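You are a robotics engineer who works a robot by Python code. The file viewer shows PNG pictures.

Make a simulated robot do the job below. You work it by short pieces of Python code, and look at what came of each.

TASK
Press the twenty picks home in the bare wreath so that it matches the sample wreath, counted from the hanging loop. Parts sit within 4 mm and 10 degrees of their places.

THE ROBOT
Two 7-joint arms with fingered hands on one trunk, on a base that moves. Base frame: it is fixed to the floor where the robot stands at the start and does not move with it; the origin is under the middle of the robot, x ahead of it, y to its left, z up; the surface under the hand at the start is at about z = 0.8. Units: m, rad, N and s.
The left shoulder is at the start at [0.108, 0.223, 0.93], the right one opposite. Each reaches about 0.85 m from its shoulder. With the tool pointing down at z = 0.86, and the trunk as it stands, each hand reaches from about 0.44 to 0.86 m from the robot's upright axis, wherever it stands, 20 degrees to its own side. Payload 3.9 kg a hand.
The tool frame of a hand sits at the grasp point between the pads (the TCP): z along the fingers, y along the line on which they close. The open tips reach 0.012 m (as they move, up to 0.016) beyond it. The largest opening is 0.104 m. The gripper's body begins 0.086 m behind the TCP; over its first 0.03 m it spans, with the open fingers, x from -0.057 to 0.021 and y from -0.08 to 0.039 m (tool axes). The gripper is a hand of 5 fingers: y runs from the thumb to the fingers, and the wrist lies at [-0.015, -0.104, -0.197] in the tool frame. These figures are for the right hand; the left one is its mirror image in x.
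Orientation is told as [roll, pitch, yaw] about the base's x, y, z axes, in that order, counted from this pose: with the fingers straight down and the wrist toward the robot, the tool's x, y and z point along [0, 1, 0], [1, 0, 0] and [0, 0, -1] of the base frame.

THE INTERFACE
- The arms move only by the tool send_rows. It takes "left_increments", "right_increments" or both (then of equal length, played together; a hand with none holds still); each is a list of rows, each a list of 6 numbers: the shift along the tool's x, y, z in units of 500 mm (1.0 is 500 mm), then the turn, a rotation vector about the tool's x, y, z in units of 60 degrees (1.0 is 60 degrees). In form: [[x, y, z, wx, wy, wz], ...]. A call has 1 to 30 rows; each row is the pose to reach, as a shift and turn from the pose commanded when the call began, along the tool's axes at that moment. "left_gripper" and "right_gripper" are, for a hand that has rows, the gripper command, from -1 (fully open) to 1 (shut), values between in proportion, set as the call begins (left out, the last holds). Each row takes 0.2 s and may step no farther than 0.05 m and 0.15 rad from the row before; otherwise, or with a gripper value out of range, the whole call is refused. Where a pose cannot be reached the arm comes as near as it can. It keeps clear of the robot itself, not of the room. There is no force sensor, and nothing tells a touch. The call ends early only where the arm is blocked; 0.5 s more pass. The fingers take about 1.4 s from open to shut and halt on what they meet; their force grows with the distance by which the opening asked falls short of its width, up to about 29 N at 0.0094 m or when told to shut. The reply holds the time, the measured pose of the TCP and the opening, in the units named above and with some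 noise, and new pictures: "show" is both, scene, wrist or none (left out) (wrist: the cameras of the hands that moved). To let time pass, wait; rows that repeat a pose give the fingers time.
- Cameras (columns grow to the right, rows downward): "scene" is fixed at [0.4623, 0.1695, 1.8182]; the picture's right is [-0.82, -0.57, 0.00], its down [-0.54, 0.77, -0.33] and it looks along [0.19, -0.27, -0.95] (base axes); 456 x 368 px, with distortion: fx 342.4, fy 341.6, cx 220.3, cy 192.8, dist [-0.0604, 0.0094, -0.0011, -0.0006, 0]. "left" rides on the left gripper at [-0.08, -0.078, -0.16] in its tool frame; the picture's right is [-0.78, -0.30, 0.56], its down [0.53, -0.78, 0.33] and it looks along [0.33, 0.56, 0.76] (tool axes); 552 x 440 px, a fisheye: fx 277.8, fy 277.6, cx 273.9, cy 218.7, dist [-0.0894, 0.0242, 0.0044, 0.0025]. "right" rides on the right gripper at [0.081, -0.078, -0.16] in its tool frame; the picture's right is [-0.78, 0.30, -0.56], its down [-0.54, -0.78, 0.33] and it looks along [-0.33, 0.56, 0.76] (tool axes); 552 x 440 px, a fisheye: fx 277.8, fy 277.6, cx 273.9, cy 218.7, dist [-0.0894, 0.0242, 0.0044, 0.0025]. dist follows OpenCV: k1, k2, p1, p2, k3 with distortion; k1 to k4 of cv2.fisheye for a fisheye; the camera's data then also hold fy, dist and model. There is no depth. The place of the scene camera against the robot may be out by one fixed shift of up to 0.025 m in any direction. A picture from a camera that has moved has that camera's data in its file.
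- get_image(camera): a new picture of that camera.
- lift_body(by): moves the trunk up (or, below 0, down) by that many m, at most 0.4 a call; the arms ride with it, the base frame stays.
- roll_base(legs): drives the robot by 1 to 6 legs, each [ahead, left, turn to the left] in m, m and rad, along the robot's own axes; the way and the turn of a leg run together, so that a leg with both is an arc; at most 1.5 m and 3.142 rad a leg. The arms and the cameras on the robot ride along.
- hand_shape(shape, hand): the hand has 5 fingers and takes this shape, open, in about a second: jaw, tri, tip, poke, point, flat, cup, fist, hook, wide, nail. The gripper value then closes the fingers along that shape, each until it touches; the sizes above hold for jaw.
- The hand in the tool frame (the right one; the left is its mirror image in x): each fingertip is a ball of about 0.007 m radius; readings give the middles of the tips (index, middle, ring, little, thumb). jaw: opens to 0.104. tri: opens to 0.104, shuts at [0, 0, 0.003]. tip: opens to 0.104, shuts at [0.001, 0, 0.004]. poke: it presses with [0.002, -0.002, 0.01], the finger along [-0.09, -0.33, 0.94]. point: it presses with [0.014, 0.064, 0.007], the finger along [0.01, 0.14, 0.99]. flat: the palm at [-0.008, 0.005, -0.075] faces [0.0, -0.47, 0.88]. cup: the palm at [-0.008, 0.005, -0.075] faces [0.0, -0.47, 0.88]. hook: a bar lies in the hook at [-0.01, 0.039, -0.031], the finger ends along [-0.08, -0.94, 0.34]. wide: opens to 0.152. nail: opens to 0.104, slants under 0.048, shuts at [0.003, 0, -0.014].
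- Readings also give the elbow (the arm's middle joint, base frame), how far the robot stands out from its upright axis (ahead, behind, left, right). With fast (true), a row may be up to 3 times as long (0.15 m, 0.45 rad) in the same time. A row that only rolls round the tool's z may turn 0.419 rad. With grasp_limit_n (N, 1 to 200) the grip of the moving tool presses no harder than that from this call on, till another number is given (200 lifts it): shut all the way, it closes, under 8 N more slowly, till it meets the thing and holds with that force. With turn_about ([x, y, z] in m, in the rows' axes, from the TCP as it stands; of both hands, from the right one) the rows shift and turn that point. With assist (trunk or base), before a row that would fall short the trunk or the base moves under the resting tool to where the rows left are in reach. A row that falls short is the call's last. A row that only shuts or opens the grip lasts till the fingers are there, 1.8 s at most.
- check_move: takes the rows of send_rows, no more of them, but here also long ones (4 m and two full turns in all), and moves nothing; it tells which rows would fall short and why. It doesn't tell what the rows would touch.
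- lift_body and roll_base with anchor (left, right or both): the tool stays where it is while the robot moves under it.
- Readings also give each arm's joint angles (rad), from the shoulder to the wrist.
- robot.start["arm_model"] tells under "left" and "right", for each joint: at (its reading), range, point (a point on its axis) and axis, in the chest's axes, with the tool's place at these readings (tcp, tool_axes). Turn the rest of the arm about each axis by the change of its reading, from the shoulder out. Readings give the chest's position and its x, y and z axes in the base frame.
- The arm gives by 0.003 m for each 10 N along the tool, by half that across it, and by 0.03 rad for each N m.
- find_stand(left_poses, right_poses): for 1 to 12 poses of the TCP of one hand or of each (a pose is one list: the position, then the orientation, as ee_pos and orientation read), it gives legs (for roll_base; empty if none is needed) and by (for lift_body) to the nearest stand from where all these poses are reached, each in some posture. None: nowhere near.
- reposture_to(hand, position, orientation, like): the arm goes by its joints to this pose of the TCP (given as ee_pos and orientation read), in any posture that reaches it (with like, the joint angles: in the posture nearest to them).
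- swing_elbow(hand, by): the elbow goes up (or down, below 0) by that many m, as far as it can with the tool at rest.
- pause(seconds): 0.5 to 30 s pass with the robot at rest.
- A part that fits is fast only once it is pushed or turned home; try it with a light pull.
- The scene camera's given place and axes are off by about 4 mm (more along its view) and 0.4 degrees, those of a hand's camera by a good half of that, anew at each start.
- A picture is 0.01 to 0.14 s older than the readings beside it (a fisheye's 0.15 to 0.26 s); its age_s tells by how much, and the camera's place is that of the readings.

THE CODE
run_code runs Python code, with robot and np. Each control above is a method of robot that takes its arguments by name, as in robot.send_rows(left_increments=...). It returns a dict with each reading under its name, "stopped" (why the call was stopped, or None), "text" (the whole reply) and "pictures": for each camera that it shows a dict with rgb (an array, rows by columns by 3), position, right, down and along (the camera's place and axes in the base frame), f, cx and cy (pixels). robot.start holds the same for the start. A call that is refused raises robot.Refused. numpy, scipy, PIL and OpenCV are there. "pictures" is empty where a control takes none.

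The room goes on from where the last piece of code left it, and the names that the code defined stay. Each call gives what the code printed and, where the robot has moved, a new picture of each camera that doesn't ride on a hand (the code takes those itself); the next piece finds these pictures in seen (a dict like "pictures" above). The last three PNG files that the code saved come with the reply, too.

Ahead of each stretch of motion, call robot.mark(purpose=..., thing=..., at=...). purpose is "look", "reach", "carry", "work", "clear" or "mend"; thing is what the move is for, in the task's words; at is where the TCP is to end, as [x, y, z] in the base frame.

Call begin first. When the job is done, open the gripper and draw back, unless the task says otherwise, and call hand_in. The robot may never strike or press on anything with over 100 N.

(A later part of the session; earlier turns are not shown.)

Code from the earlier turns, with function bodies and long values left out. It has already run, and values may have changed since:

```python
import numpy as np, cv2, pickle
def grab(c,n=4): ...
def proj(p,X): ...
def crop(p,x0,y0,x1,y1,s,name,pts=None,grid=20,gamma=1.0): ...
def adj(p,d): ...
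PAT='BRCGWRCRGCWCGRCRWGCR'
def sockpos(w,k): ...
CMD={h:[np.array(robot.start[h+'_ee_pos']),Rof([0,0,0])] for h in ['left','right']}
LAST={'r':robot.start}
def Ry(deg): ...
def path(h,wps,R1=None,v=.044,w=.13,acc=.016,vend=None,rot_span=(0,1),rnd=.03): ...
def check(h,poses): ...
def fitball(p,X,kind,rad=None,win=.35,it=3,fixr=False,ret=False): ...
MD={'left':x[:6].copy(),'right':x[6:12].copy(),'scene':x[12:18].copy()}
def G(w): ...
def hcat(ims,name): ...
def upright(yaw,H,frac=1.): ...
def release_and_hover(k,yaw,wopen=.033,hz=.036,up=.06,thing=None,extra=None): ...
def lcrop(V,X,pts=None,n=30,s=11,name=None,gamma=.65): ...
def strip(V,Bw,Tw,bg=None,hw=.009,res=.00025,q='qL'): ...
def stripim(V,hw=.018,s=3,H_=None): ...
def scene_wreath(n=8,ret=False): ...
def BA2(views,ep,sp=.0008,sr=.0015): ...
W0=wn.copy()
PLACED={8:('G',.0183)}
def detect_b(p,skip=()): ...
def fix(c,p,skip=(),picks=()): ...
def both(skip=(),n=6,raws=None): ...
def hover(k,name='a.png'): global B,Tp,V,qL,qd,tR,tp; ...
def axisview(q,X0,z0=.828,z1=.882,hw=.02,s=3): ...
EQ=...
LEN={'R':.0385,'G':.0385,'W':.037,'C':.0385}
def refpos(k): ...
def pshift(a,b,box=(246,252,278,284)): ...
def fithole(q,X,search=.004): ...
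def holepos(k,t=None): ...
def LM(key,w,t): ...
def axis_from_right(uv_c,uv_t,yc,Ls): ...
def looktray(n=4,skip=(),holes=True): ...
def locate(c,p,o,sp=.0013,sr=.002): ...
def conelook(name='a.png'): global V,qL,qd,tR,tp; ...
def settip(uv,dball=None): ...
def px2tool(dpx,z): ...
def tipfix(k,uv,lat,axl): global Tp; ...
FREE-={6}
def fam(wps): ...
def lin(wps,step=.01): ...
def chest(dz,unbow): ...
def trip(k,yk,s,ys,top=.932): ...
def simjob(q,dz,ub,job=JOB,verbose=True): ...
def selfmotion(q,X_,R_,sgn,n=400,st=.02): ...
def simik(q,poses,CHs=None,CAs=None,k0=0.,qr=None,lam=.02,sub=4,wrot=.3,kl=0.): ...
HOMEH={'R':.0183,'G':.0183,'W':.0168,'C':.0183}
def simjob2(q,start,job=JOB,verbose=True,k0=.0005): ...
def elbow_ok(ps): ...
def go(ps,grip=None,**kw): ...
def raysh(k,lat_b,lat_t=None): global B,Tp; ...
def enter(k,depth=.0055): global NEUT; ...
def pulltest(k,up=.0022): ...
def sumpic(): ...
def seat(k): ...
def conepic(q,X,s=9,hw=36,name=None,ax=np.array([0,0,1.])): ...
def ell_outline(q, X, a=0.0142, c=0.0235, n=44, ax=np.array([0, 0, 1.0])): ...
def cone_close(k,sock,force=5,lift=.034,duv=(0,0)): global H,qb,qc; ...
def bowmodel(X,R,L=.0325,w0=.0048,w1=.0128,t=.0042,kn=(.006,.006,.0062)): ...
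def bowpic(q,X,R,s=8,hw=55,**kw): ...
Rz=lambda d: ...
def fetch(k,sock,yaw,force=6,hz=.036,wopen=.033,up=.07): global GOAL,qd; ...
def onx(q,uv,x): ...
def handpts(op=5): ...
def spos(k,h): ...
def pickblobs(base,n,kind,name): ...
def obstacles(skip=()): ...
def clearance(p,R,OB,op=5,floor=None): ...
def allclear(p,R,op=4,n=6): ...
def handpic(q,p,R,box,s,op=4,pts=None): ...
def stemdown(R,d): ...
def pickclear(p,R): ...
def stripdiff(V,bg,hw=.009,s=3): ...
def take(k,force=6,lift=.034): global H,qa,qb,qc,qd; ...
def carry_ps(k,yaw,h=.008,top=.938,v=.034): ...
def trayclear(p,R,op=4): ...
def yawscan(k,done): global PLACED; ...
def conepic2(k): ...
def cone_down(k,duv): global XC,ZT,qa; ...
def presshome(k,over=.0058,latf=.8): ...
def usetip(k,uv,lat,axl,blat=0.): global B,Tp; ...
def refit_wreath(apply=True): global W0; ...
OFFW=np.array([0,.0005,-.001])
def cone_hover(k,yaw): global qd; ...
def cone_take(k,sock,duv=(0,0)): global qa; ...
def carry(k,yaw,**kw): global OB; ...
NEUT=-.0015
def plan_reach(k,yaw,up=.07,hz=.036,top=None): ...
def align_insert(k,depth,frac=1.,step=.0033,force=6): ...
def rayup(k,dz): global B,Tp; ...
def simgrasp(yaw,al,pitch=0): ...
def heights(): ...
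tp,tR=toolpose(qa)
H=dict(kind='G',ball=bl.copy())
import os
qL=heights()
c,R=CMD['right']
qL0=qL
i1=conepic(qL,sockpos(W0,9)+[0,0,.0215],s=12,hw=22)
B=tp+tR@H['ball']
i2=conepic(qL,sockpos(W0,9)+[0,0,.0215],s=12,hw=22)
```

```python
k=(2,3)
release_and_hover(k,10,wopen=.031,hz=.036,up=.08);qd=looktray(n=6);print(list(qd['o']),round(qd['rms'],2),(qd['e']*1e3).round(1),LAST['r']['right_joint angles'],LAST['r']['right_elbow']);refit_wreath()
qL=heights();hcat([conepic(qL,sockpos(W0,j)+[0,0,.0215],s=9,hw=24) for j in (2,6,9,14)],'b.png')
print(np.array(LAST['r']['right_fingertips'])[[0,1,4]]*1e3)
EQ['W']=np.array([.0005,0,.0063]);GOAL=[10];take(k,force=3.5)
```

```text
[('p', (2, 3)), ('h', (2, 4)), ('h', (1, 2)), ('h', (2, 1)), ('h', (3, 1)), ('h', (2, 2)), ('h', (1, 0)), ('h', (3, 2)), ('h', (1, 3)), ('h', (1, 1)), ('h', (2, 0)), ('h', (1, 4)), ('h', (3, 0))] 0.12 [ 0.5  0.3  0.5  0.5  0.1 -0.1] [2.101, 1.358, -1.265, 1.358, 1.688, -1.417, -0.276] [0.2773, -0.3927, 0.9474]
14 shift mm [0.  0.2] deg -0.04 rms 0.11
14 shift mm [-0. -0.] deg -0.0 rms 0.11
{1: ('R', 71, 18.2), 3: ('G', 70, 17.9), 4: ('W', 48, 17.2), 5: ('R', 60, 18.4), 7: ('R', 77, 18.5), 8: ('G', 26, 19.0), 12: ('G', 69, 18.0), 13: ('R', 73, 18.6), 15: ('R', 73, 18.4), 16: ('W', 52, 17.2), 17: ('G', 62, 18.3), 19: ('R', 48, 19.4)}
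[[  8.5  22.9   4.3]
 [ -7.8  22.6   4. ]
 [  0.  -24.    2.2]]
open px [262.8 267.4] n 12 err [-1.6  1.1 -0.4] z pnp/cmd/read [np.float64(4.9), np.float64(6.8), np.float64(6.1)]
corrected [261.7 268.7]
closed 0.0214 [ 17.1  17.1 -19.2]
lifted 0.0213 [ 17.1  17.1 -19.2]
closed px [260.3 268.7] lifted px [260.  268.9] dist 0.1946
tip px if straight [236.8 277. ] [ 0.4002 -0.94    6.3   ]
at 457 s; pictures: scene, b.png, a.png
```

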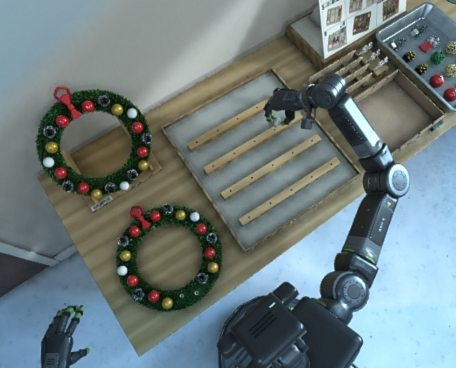

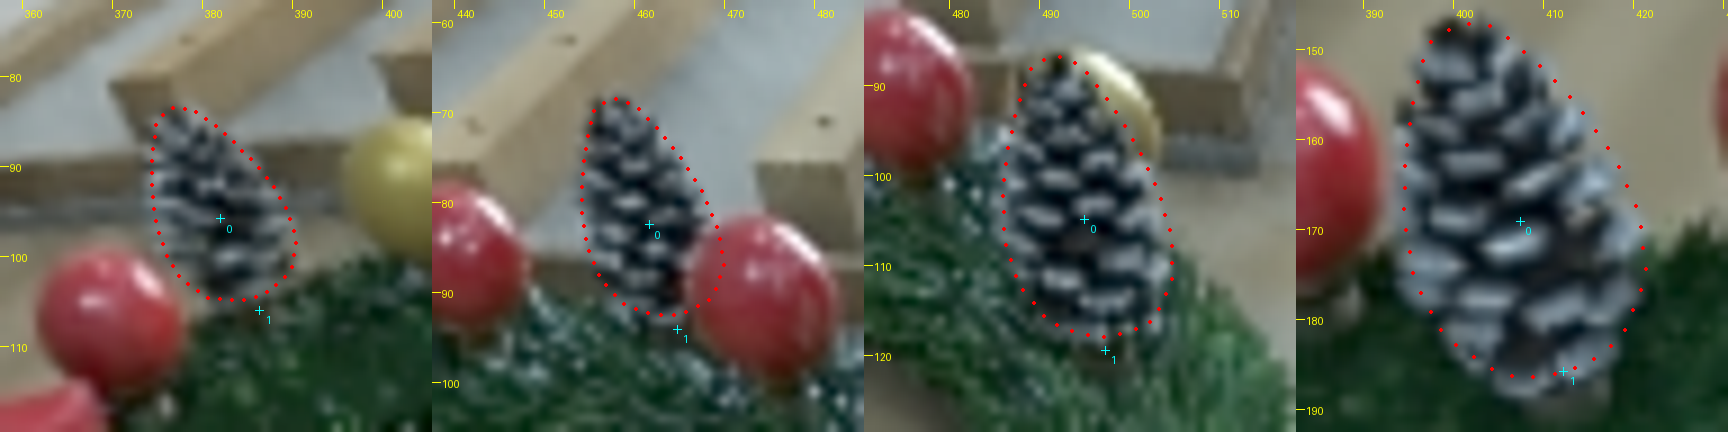

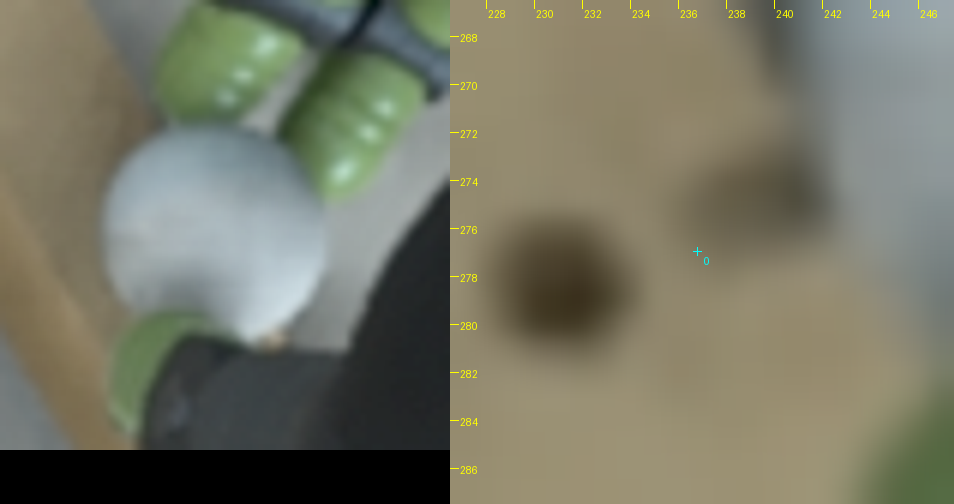

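```python
settip([237.9,275.6]);carry(10,35,top=.94);hover(10)
```

```text
tip-head [ 0.2  1.  37. ]
room 24 thumb pick9 18 pick9
[2.384, 0.431, -1.395, 2.185, 1.555, -1.337, 1.129] [0.4908, -0.2195, 1.0571] 0.02
px [260.   268.13] shift [ 0.3  0.5 -0.1] stereo-model [-0.2  0.   0.3]
n 7 0.11 8 0.17 tool-cmd [ 1.1 -0.5 -1.2] tip-sock [ 1.3 -0.5  7.9] head-sock [ 1.3 -0.5 44.9]
strip +x is world [ 0.99 -0.14  0.  ]
at 463 s; pictures: scene, a.png
```

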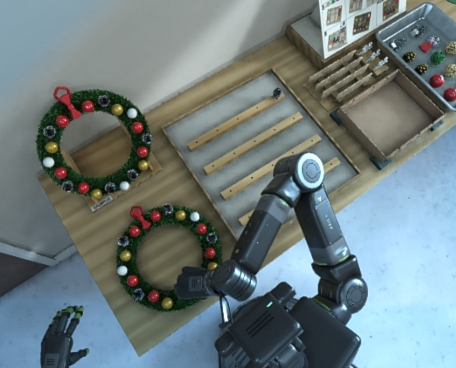

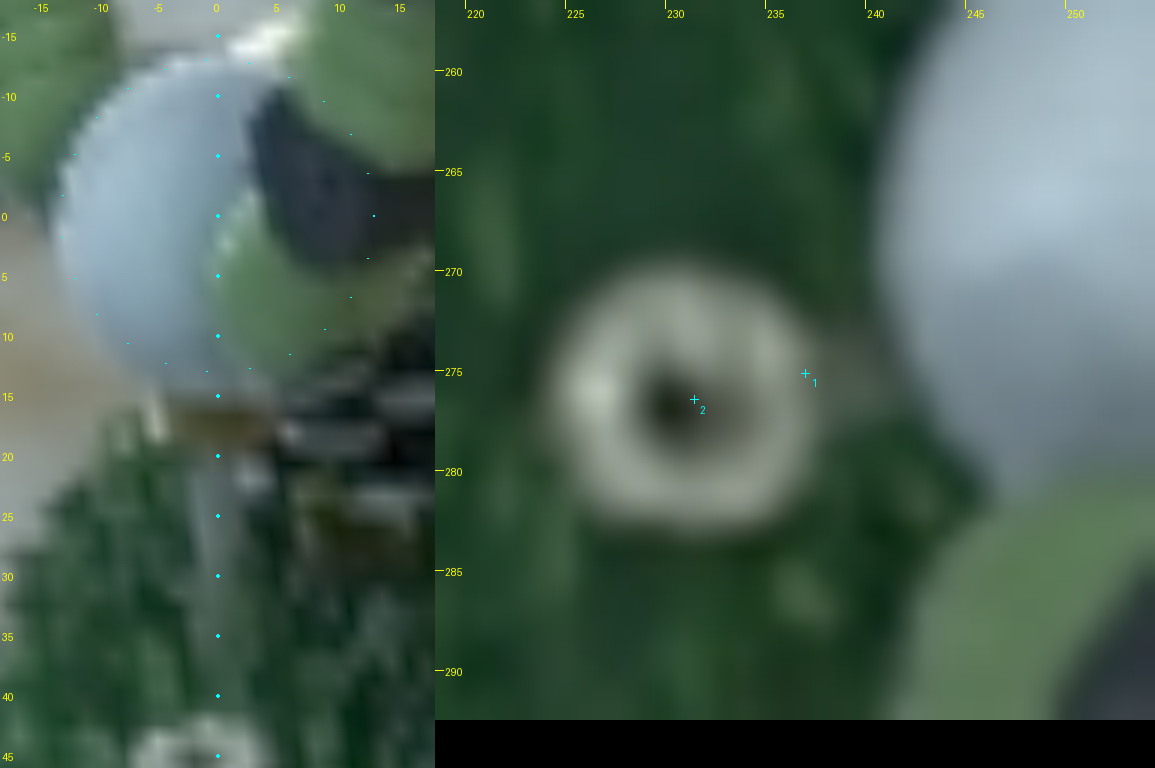

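```python
def seat(k,over=.0064):
    ok=enter(k) and presshome(k,over=over) and pulltest(k,up=.0026);sumpic();return ok
def rheights(q,js):
    P=q['position'];out={}
    for j in js:
        X=sockpos(W0,j)+[0,0,HOMEH[PAT[j]]];u=proj(q,X)[0];s_=fitball(q,X,PAT[j],fixr=True) if 0<u[0]<552 and 0<u[1]<440 else None
        if s_ and s_['n']>35:d=s_['d'];t=((X-P)[:2]@d[:2])/(d[:2]@d[:2]);out[j]=(s_['n'],round(float((P+d*t-sockpos(W0,j))[2]*1e3),1))
    print(out)
rheights(qd,[1,3,4,5,7,8,12,13,15,16,17,19]);seat(10)
```

```text
{7: (74, 18.7), 8: (61, 18.3), 12: (75, 18.0), 13: (78, 18.3), 15: (60, 17.8), 16: (69, 16.7)}
px [259.84 267.79] shift [0.2 0.2 0. ] stereo-model [-0.4  0.1  0.7]
n 7 0.14 8 0.15 tool-cmd [ 0.3 -0.8 -1.3] tip-sock [-0.6 -0.  -5.6] head-sock [-0.7 -0.  31.4]
strip +x is world [ 0.99 -0.14  0.  ]
ENTER True shift 0.3 give -0.1 depth 5.6
px [261.09 268.55] shift [-1.  -0.2 -0.4] stereo-model [-1.1  0.2  1.7]
n 6 0.08 8 0.15 tool-cmd [0.7 0.2 3.9] tip-sock [  0.7   0.2 -21.1] head-sock [ 0.7  0.2 15.9]
strip +x is world [ 0.99 -0.14  0.  ]
PRESS True give 5.1 h 15.9 w 0.0192
px [259.64 268.69] shift [ 0.8 -0.4  0.6] stereo-model [-0.2  0.   0.3]
n 6 0.07 8 0.16 tool-cmd [ 0.7 -0.1 -2.1] tip-sock [ -0.3   0.1 -19.9] head-sock [-0.2  0.2 17.1]
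strip +x is world [ 0.99 -0.14 -0.  ]
PULL False give -0.8 h 17.1 w 0.0174
at 467 s; pictures: scene, a.png
```

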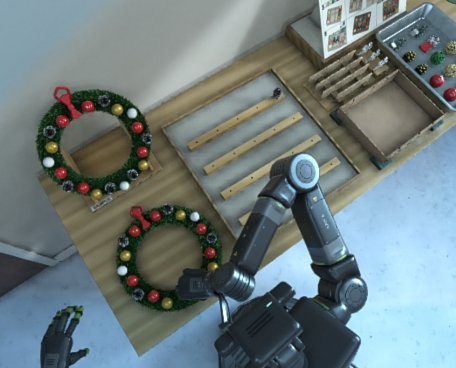

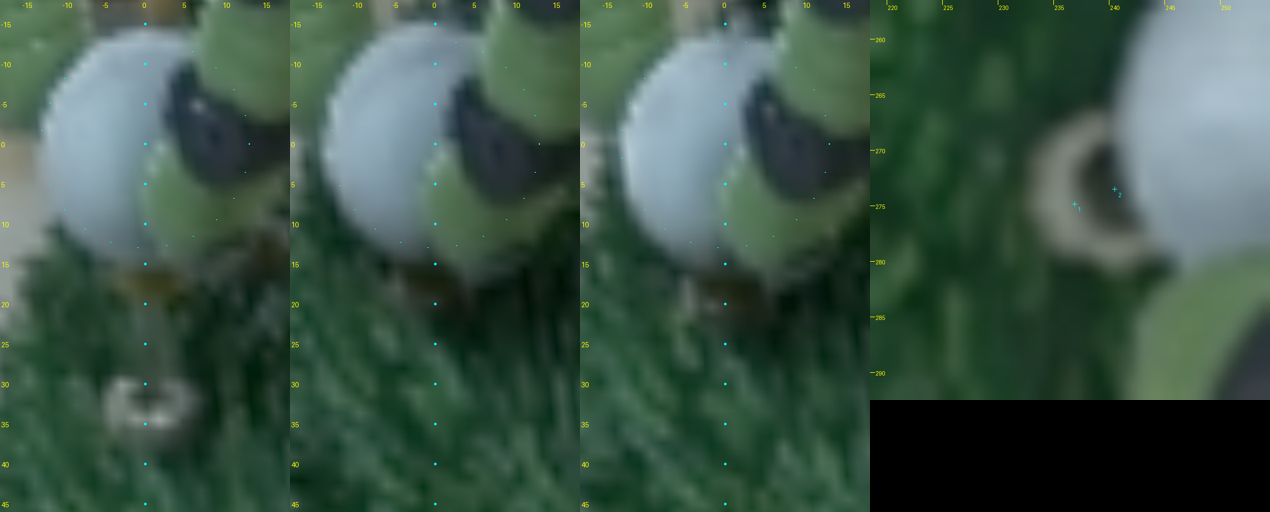

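```python
PLACED[10]=('W',.0168);qL=heights();rheights(qd,[7,8,10,12,13,15,16]);print('left cam fix',(qL['e']*1e3).round(1))
S=sockpos(W0,10);hcat([crop(qL,*(proj(qL,sockpos(W0,j)+[0,0,.010])[0].round().astype(int)-18),*(proj(qL,sockpos(W0,j)+[0,0,.010])[0].round().astype(int)+18),16,None,gamma=.6,grid=5,pts=proj(qL,[sockpos(W0,j),sockpos(W0,j)+[0,0,HOMEH[PAT[j]]]])) for j in (10,16)],'a.png')
ps_=adj(grab('scene',6),MD['scene']);refit_wreath(False)
```

```text
{1: ('R', 70, 18.3), 3: ('G', 70, 17.9), 4: ('W', 50, 17.2), 5: ('R', 63, 18.1), 8: ('G', 16, 17.3), 10: ('W', 51, 16.5), 12: ('G', 76, 17.9), 13: ('R', 73, 18.7), 15: ('R', 74, 18.6), 16: ('W', 52, 17.3), 17: ('G', 66, 18.3), 19: ('R', 40, 20.4)}
{7: (59, 18.5), 8: (49, 18.4), 10: (38, 16.2), 12: (60, 18.2), 13: (68, 18.3), 15: (55, 18.0), 16: (63, 16.9)}
left cam fix [ 0.1  0.3  0.3 -1.  -0.  -0.8]
11 shift mm [ 0.3 -0.1] deg -0.01 rms 0.09
at 467 s; pictures: a.png
```

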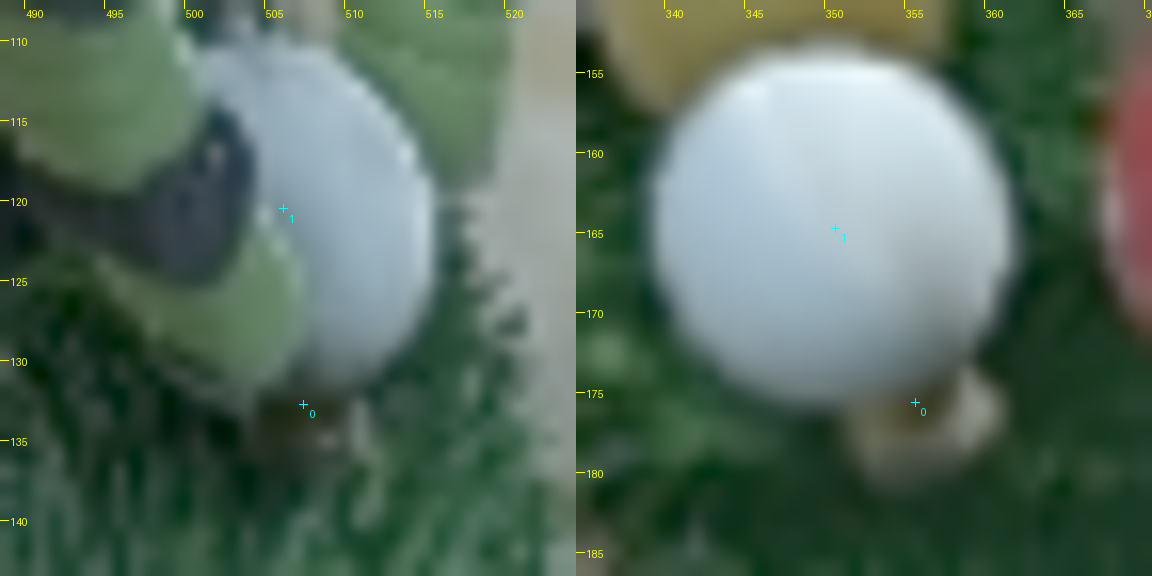

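```python
FREE.discard(10);cone_hover((3,4),-15);qL=heights()
```

```text
[('h', (2, 4)), ('h', (3, 1)), ('h', (2, 2)), ('h', (3, 2)), ('h', (2, 3)), ('h', (3, 3))] 0.11 [ 0.4  1.2  0.9  0.5 -0.1 -1.2] [0.3638, -0.3634, 0.9762] [2.199, 1.059, -1.318, 0.724, 1.426, -1.361, -0.223]
14 shift mm [ 0.1 -0.2] deg 0.1 rms 0.08
14 shift mm [ 0. -0.] deg -0.0 rms 0.08
{('b', 7): [0.0, -0.2], ('b', 5): [-0.0, -0.2], ('b', 3): [0.0, 0.2], ('b', 15): [-0.0, -0.0], ('b', 1): [0.2, -0.2], ('b', 13): [0.0, -0.3], ('b', 16): [-0.2, 0.1], ('b', 17): [-0.1, 0.2], ('b', 19): [0.3, -0.0], ('b', 12): [-0.1, 0.3], ('b', 10): [-0.0, -0.0]}
{1: ('R', 70, 18.1), 3: ('G', 71, 17.9), 4: ('W', 57, 17.7), 5: ('R', 63, 18.3), 7: ('R', 71, 18.6), 8: ('G', 28, 19.1), 10: ('W', 76, 16.9), 12: ('G', 74, 18.0), 13: ('R', 74, 18.8), 15: ('R', 77, 18.4), 16: ('W', 47, 17.3), 17: ('G', 61, 18.2), 19: ('R', 46, 19.6)}
at 473 s; pictures: scene, a.png
```

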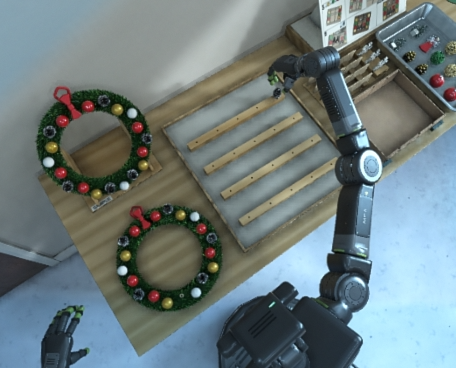

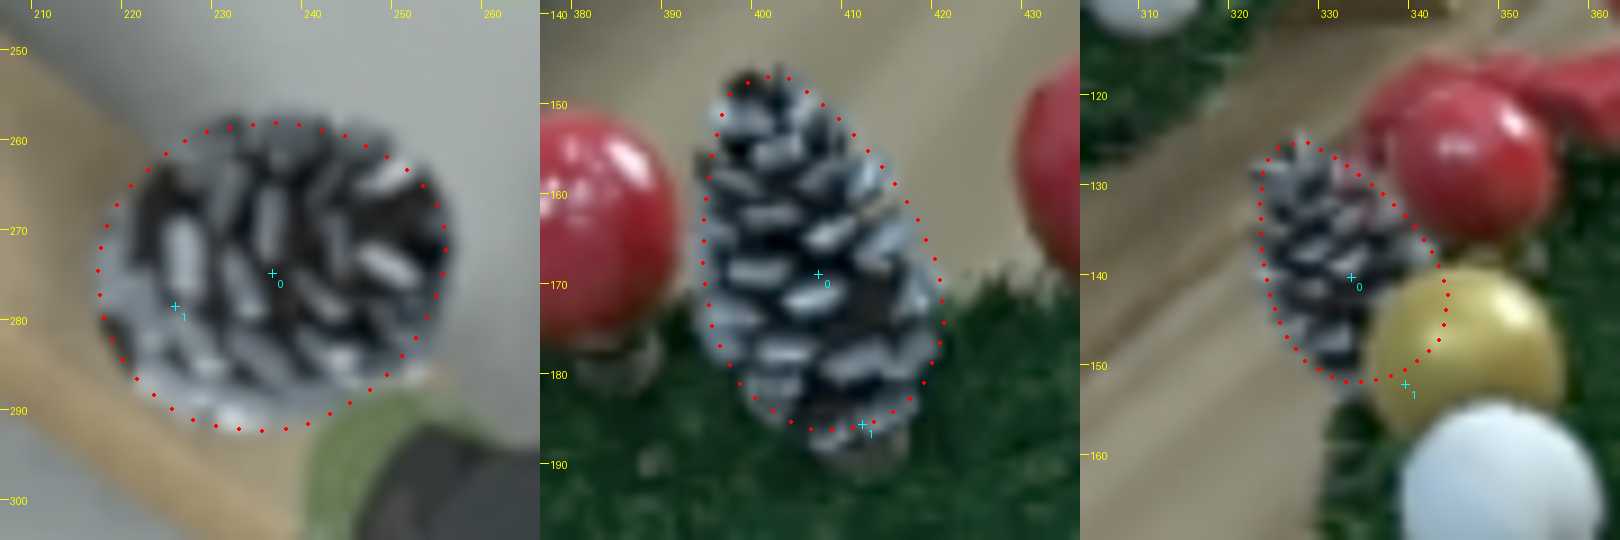

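```python
cone_take((3,4),11,duv=(.2,-.4))
```

```text
n 5 err [-0.6 -0.8 -0.3] z pnp/cmd/read [ 8.7  9.5 10.4] px [261.3 268.6] want [260.8 267.3]
e [-1.  -0.4  0.5]
closed 0.0201 [ 15.9  16.2 -19. ]
lifted 0.0199 [ 16.8  16.2 -19. ]
shift on closing (array([ 0.8, -1.8]), 0.83) on lifting (array([-0.2,  0.2]), 0.91) ref [-0.1 -0.5  8.7]
tip px if straight [236.  276.1] [-0.1052  0.8301  8.7141]
at 477 s; pictures: scene, a.png
```

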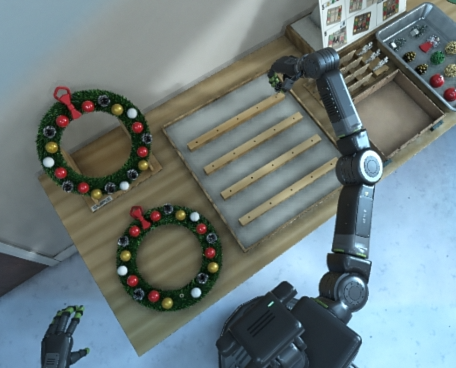

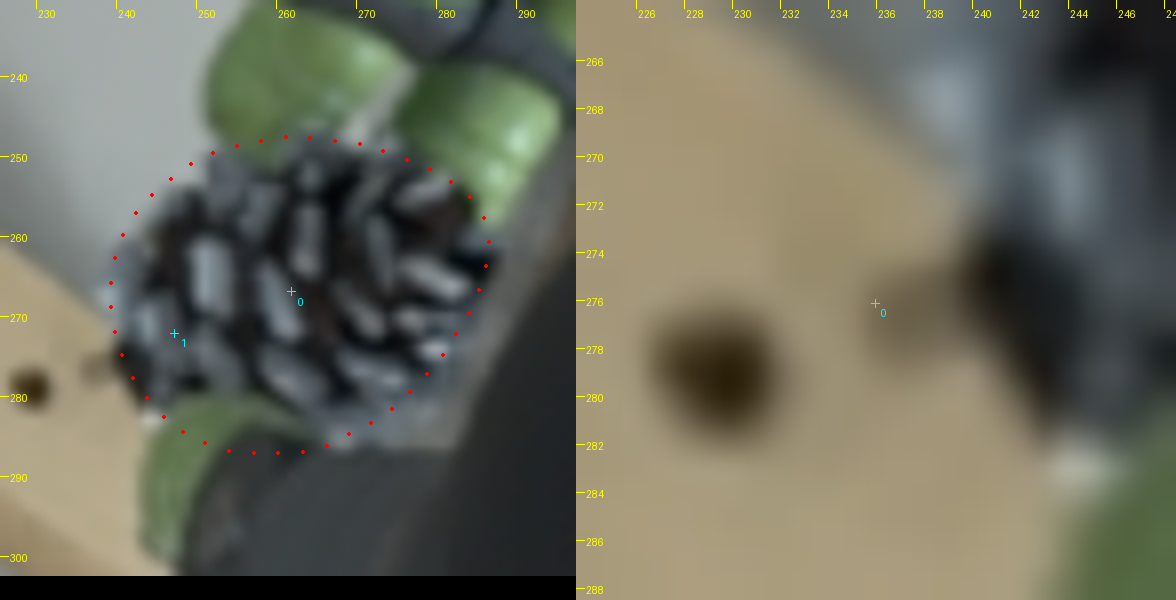

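```python
settip([237.4,276.7]);carry(11,-12,top=.94);hover(11)
```

```text
tip-head [-0.8 -0.4 38.5]
Traceback (most recent call last):
  File "code238", line 1, in <module>
    settip([237.4,276.7]);carry(11,-12,top=.94);hover(11)
                          ~~~~~^^^^^^^^^^^^^^^^
  File "code185", line 3, in carry
    ps=carry_ps(k,yaw,**kw);OB=obstacles();L_=lin([tuple(CMD['right'])]+ps,.01);a=min(clearance(p_,R_,OB,op=1)[0] for p_,R_ in L_);b=min(pickclear(p_,R_) for p_,R_ in L_[:-6]);print('room',round(a[0]*1e3),a[1],a[2],round(b[0]*1e3),b[1])
                                                                                  ~~~^^^^^^^^^^^^^^^^^^^^^^^^^^^^^^^^^^^^^^^^^^^^^
  File "code185", line 3, in <genexpr>
    ps=carry_ps(k,yaw,**kw);OB=obstacles();L_=lin([tuple(CMD['right'])]+ps,.01);a=min(clearance(p_,R_,OB,op=1)[0] for p_,R_ in L_);b=min(pickclear(p_,R_) for p_,R_ in L_[:-6]);print('room',round(a[0]*1e3),a[1],a[2],round(b[0]*1e3),b[1])
                                                                                      ~~~~~~~~~^^^^^^^^^^^^^^^
  File "code141", line 38, in clearance
    D=np.linalg.norm(Wp[:,None]-O[None,:,:3],axis=2)-P[:,3:]-O[None,:,3];i,j=np.unravel_index(D.argmin(),D.shape);best=(D[i,j],N[i],ON[j])
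                                                                                              ~~~~~~~~^^
ValueError: attempt to get argmin of an empty sequence
at 477 s; pictures: none, as the robot has not moved
```

```python
_cl0=clearance
def clearance(p,R,OB,op=5,floor=None):
    if (np.linalg.norm(OB[0][:,:3]-p,axis=1)<.3).sum()==0:return (.2,np.str_('-'),np.str_('-')),(.2,'-')
    return _cl0(p,R,OB,op,floor)
carry(11,-12,top=.94);hover(11)
```

```text
room 27 index pick12 20 pick6
Traceback (most recent call last):
  File "code239", line 5, in <module>
    carry(11,-12,top=.94);hover(11)
    ~~~~~^^^^^^^^^^^^^^^^
  File "code185", line 5, in carry
    r=go(ps);print(r['right_joint angles'],r['right_elbow'],r['right_grip_width']);return r
  File "code109", line 6, in go
    if not t.startswith('every row'): raise RuntimeError(t)
                                      ^^^^^^^^^^^^^^^^^^^^^
RuntimeError: right hand would fall short: row 24 (row 24: the arm would meet the robot's body; short by 0.015 m and 0.0 rad; another posture of the arm reaches the last pose; with assist the robot looks for a place from which the rows are in reach)
right fingertips at the last pose, as now bent (base frame): [[0.596, 0.187, 0.881], [0.592, 0.169, 0.88], [0.566, 0.157, 0.948], [0.563, 0.146, 0.953], [0.559, 0.186, 0.881]]
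at 477 s; pictures: scene
```

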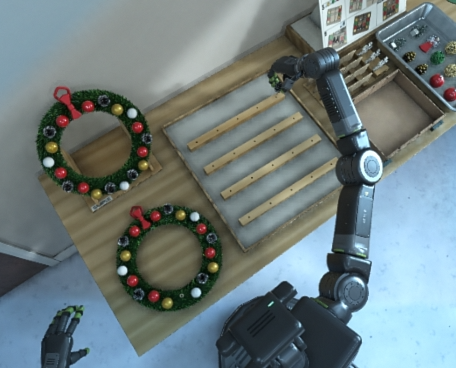

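```python
S=sockpos(W0,11);c,R=CMD['right'];OB=obstacles()
def ps11(yaw,via,top,top2):
    Rr=upright(yaw,H);tgt=S+[0,0,.008]-Rr@H['tip']-OFFW
    return path('right',[np.r_[c[:2],top],np.r_[via,top],np.r_[tgt[:2],top2],tgt],Rr,v=.036,acc=.009,rnd=[.035,.1,.03],rot_span=(.03,.9))
for yaw in (-12,-6,0):
  for via,top,top2 in [((.67,.06),.94,.92),((.66,.12),.935,.915)]:
    ps=ps11(yaw,via,top,top2);L_=lin([tuple(CMD['right'])]+ps,.01);a=min(clearance(p_,R_,OB,op=1)[0] for p_,R_ in L_);b=min(pickclear(p_,R_) for p_,R_ in L_[:-6])
    pe=ps[-1][0]-[0,0,.033];t2=check('right',ps[2::2]+[ps[-1],(pe,ps[-1][1])])
    print(yaw,via,len(ps),round(a[0]*1e3),a[1],a[2],round(b[0]*1e3),b[1],round(clearance(pe+[0,0,.004],ps[-1][1],OB,op=5)[0][0]*1e3),round(elbow_ok(ps),3),check('right',ps[:30])[:70].replace('\n',' '),'|',t2[:70].replace('\n',' '))
```

```text
-12 (0.67, 0.06) 26 27 index pick12 33 pick4 15 0.981 every row is in reach right fingertips at the last pose, as now bent ( | every row is in reach right fingertips at the last pose, as now bent (
-12 (0.66, 0.12) 26 27 index pick12 29 pick4 15 0.978 every row is in reach right fingertips at the last pose, as now bent ( | every row is in reach right fingertips at the last pose, as now bent (
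-6 (0.67, 0.06) 26 25 index pick12 33 pick4 12 0.98 every row is in reach right fingertips at the last pose, as now bent ( | every row is in reach right fingertips at the last pose, as now bent (
-6 (0.66, 0.12) 26 25 index pick12 29 pick4 12 0.978 every row is in reach right fingertips at the last pose, as now bent ( | every row is in reach right fingertips at the last pose, as now bent (
0 (0.67, 0.06) 26 24 index pick12 33 pick4 9 0.98 every row is in reach right fingertips at the last pose, as now bent ( | every row is in reach right fingertips at the last pose, as now bent (
0 (0.66, 0.12) 26 24 index pick12 29 pick4 9 0.977 every row is in reach right fingertips at the last pose, as now bent ( | every row is in reach right fingertips at the last pose, as now bent (
at 477 s; pictures: scene
```

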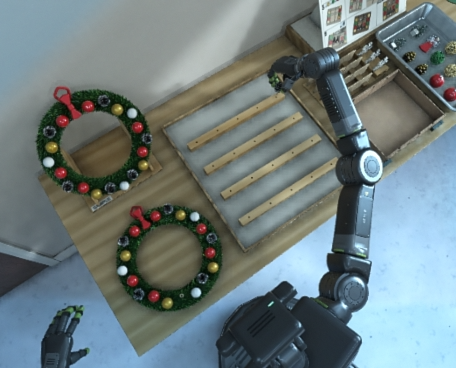

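```python
r=go(ps11(-6,(.67,.06),.94,.92));print(r['right_joint angles'],r['right_elbow'],r['right_grip_width']);hover(11)
```

```text
[2.487, 0.147, -1.473, 2.012, 1.503, -1.662, 1.855] [0.5012, -0.1314, 1.0939] 0.02
n 7 0.15 8 0.14 tool-cmd [ 0.8 -0.1 -0.7] tip-sock [ 0.7 -0.6  8.3] head-sock [ 0.8 -0.6 46.8]
strip +x is world [ 1.   -0.05 -0.  ]
at 484 s; pictures: scene, a.png
```

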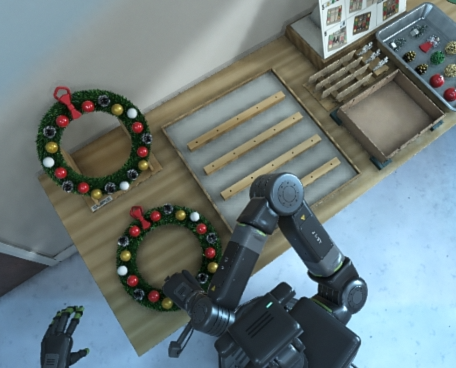

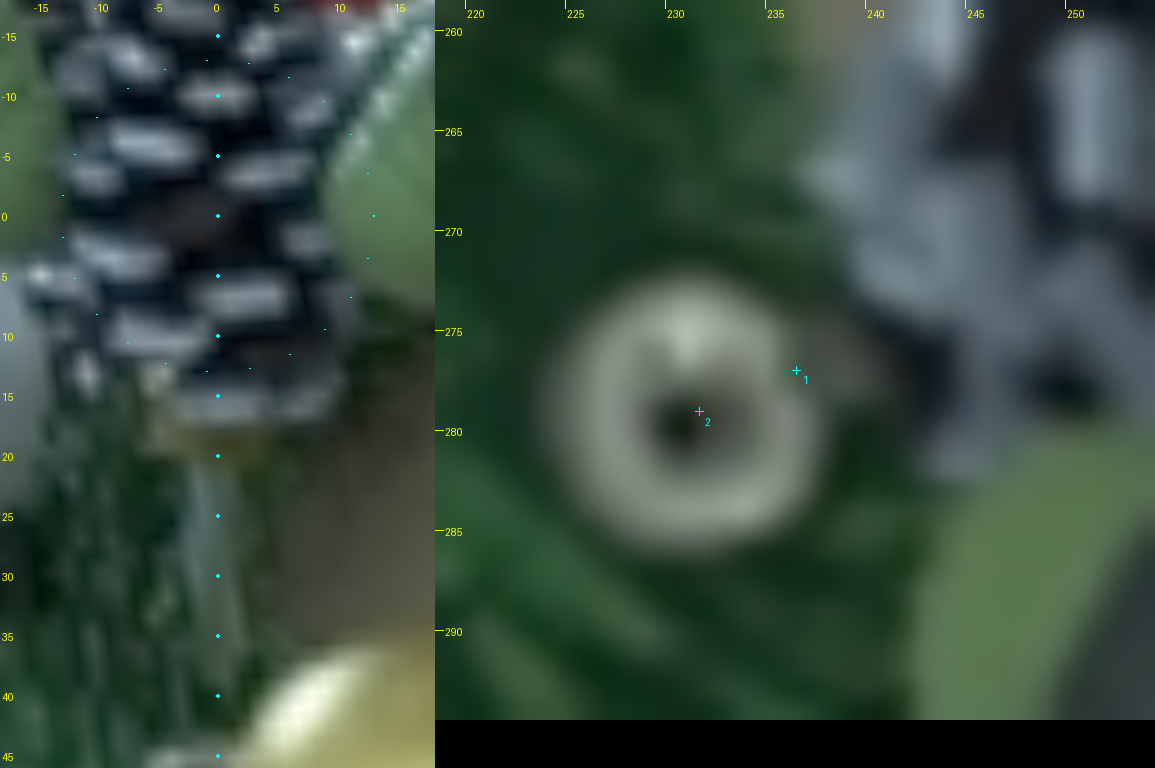

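```python
usetip(11,[237.4,276.5],0.,37.3,-1.1);H['ball']=H['tip']+(H['ball']-H['tip'])/np.linalg.norm(H['ball']-H['tip'])*LEN['C'];B=tp+tR@H['ball']
ok=enter(11) and presshome(11,over=.0074);sumpic()
hcat([conepic(qL,sockpos(W0,j)+[0,0,.0215],s=12,hw=26) for j in (11,14)],'b.png')
```

```text
stereo tip centre - sock [ 0.8 -0.6  9.5] [array([-0.1,  0.1]), array([-0.1, -0.1])] model [ 0.7 -0.6  9.9]
len 38.8 dir [ 0.03  -0.002 -1.   ] tip-sock [ 0.9 -0.6  7.9]
n 7 0.16 8 0.15 tool-cmd [ 0.7 -1.5 -1.6] tip-sock [ 0.1 -1.3 -6.4] head-sock [-0.1 -1.4 32.1]
strip +x is world [ 1.   -0.06  0.01]
ENTER True shift 0.2 give -0.9 depth 6.4
n 6 0.16 7 0.13 tool-cmd [ 1.2 -1.1  4.3] tip-sock [  0.7   0.1 -22.1] head-sock [ 0.5  0.1 16.4]
strip +x is world [ 1.   -0.06  0.01]
pshift (array([ 0., -1.]), 0.85)
PRESS True give 5.5 h 16.4 w 0.0185
at 487 s; pictures: scene, a.png, b.png
```

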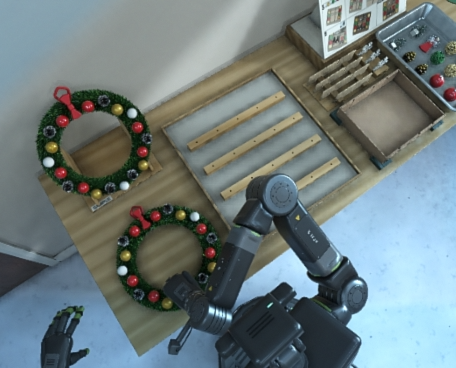

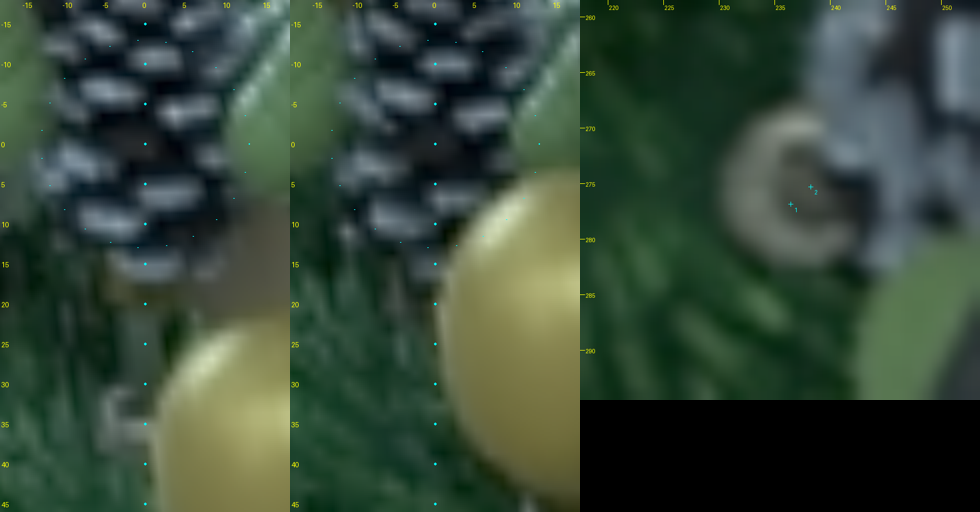

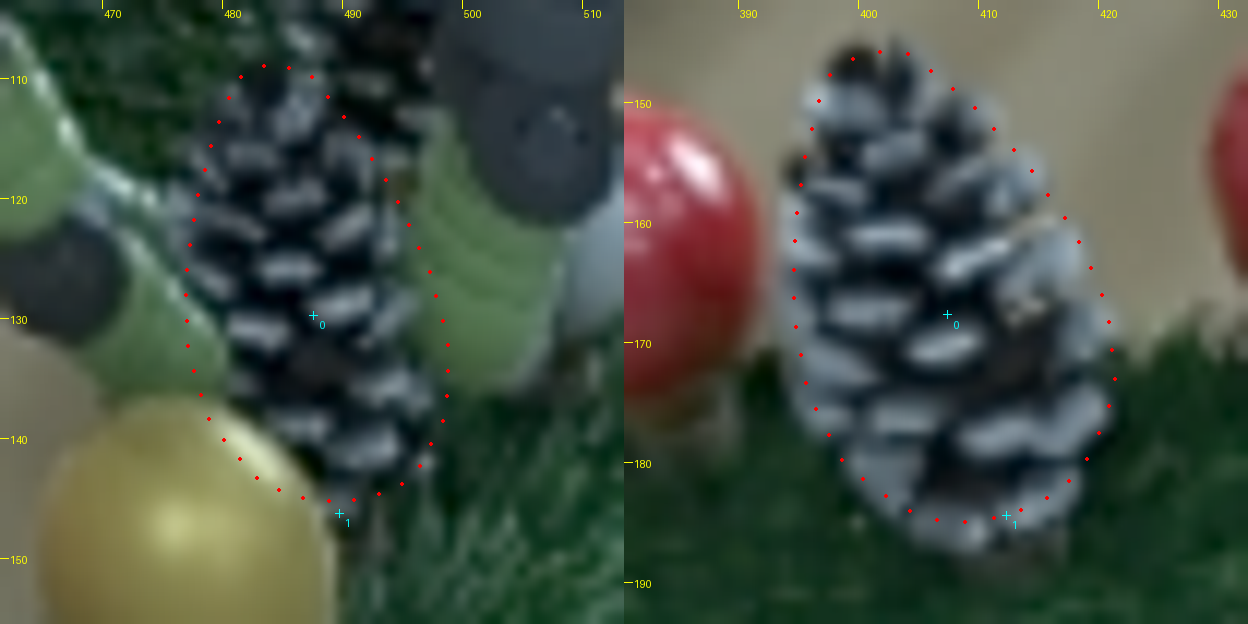

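```python
i1=conepic(qL,sockpos(W0,11)+[0,0,.0215],s=12,hw=24)
pulltest(11,up=.0028);i2=conepic(qL,sockpos(W0,11)+[0,0,.0215],s=12,hw=24);hcat([i1,i2],'a.png');os.remove('c.png')
rheights(qd,[1,3,4,5,7,8,10,12,13,15,16,17,19]);crop(qd,0,0,552,440,2,'b.png',gamma=.8)
```

```text
n 6 0.16 7 0.14 tool-cmd [ 0.7 -1.5 -2.8] tip-sock [ -0.   -0.4 -21. ] head-sock [-0.1 -0.3 17.5]
strip +x is world [ 1.   -0.06  0.  ]
pshift (array([-0.6,  0.6]), 0.89)
PULL True give -1.7 h 17.5 w 0.0182
{1: (63, 18.1), 12: (61, 17.8), 13: (86, 18.5), 15: (54, 18.4), 16: (56, 17.1), 17: (65, 18.2), 19: (79, 18.2)}
at 487 s; pictures: scene, a.png, b.png
```

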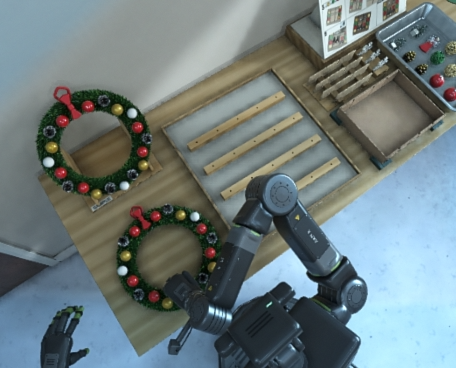

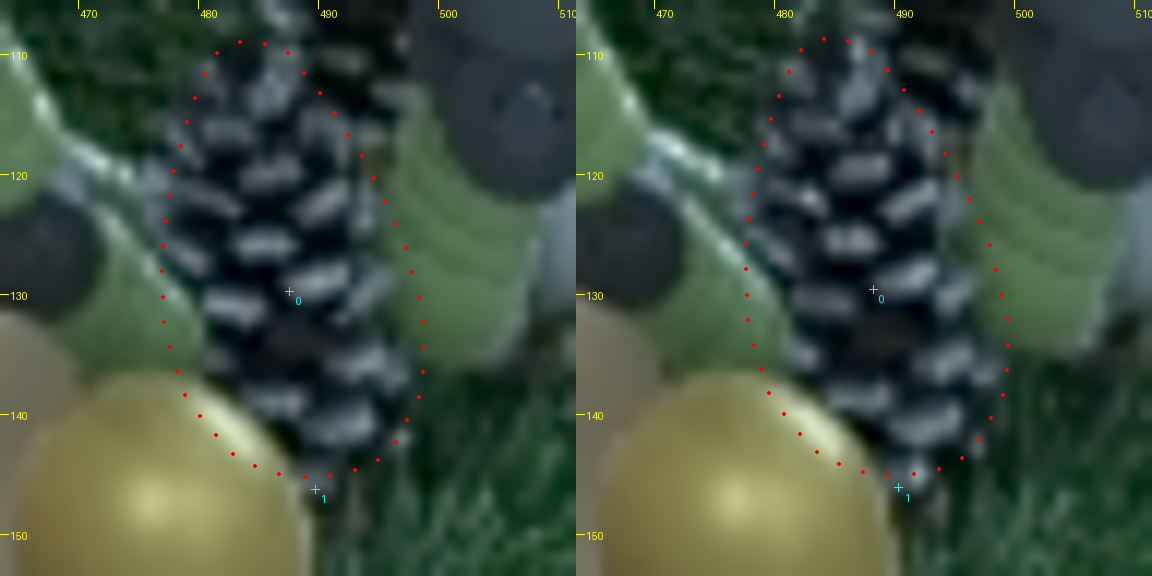

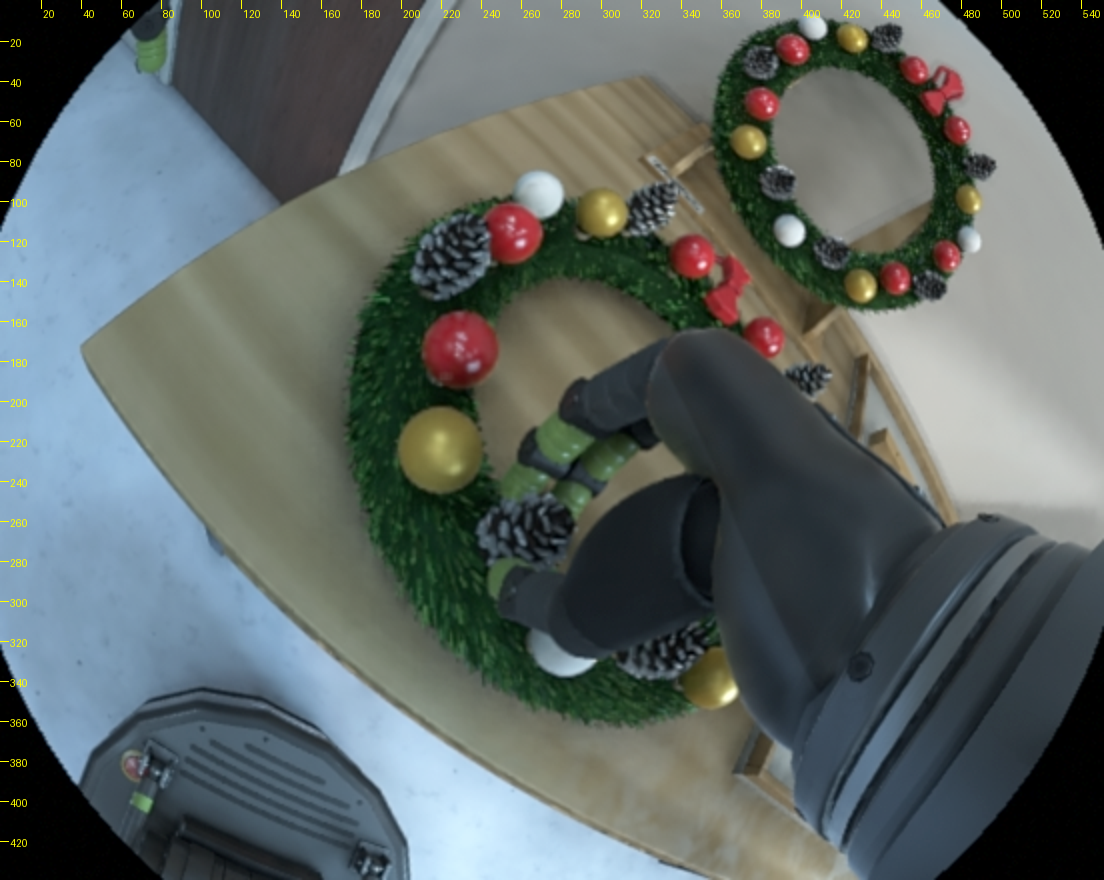

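```python
q_=fix('right',grab('right',10),(11,))
hcat([conepic(q_,sockpos(W0,j)+[0,0,.0215],s=9,hw=28) for j in (14,18,2)],'a.png')
Rw=Rz(np.degrees(W0[3]));Xb=sockpos(W0,0)+[0,0,.0121];u=proj(q_,Xb)[0].round().astype(int)
crop(q_,u[0]-28,u[1]-28,u[0]+28,u[1]+28,14,'b.png',gamma=.7,grid=10,pts=proj(q_,[Xb+Rw@[x,0,0] for x in (-.028,0,.028)]))
```

```text
at 487 s; pictures: a.png, b.png
```

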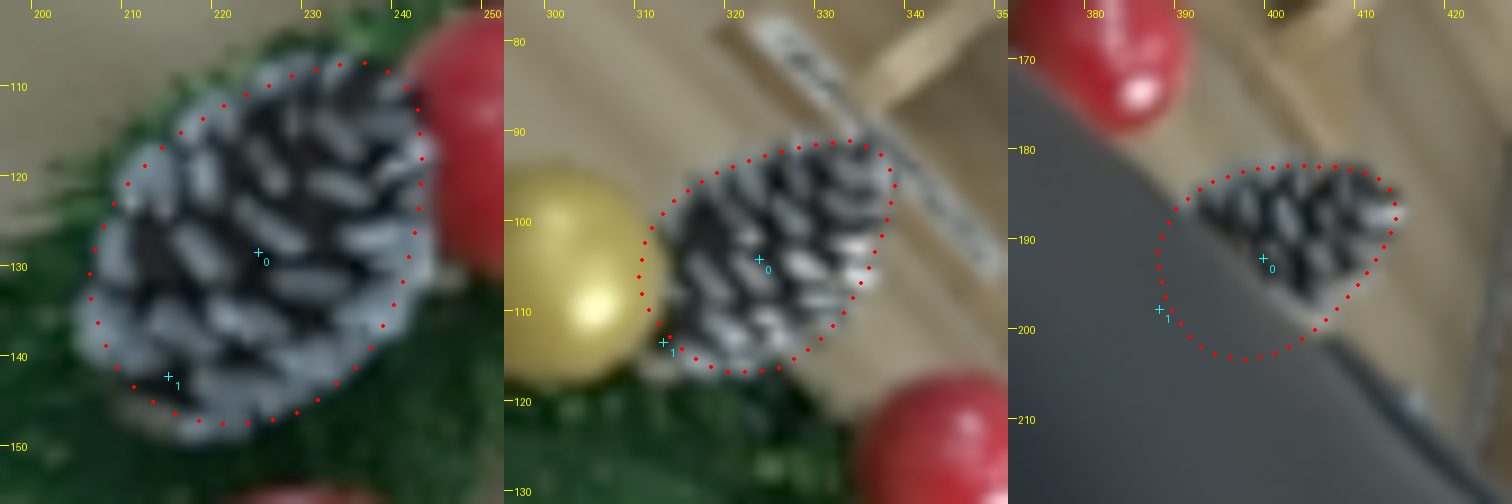

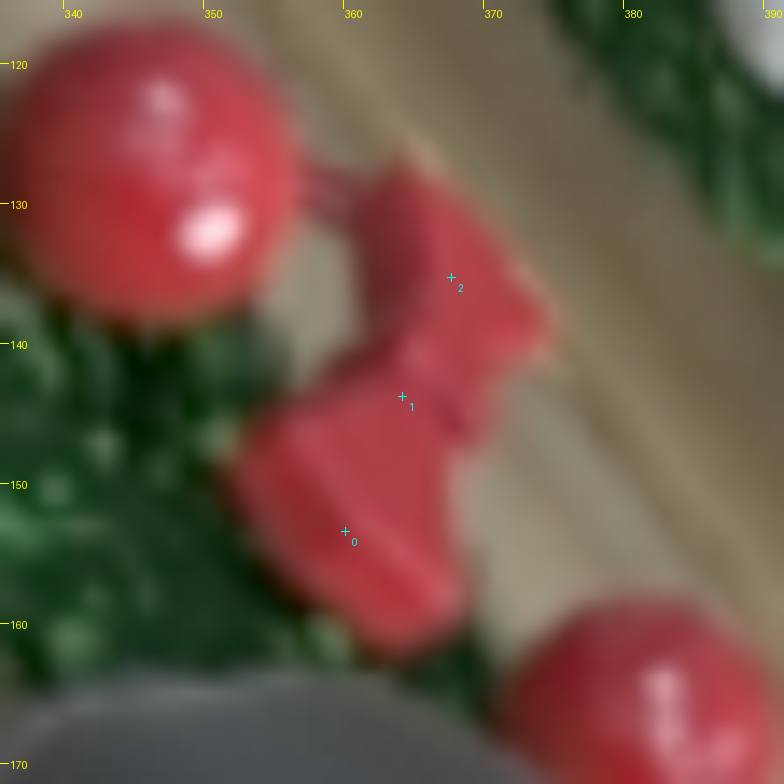

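```python
c,R=CMD['right'];OB=obstacles();end=np.array([.62,-.20,.98])
p1=[(c.copy(),R.copy())]+path('right',[np.r_[c[:2],.905],np.r_[c[:2]+[.035,-.025],.93]],R,rnd=.02,vend=.012)
print(min(clearance(p_,R_,obstacles(skip=(11,)),op=5)[0] for p_,R_ in lin(p1,.005)))
robot.mark(purpose='clear',thing='finished wreath',at=end.tolist())
r=go(p1,G(.033),grasp_limit_n=12)
p2=path('right',[[.66,.03,.965],end],Ry(25),rnd=.1);r=go(p2,-1.);print(r['right_ee_pos'],r['right_elbow'],r['right_grip_width'])
refit_wreath();qL=heights();ps_=adj(grab('scene',10),MD['scene'])
crop(ps_,25,75,235,320,5,'a.png',gamma=.8,grid=0,pts=proj(ps_,[sockpos(W0,k)+[0,0,HOMEH[PAT[k]]] for k in range(20)]));crop(qL,180,15,540,235,4,'b.png',gamma=.8,grid=0)
```

```text
(np.float64(0.01181105706007962), np.str_('index'), np.str_('pick12'))
[0.6209, -0.2007, 0.9806] [0.325, -0.3725, 0.9888] 0.0998
13 shift mm [-0.5  0. ] deg 0.06 rms 0.09
13 shift mm [-0.  0.] deg -0.0 rms 0.09
{1: ('R', 73, 18.2), 3: ('G', 68, 18.0), 4: ('W', 51, 17.3), 5: ('R', 65, 18.5), 7: ('R', 68, 18.2), 8: ('G', 25, 19.1), 10: ('W', 56, 17.0), 12: ('G', 75, 17.9), 13: ('R', 66, 18.8), 15: ('R', 81, 18.5), 16: ('W', 45, 17.4), 17: ('G', 56, 18.2), 19: ('R', 57, 19.1)}
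at 493 s; pictures: scene, a.png, b.png
```

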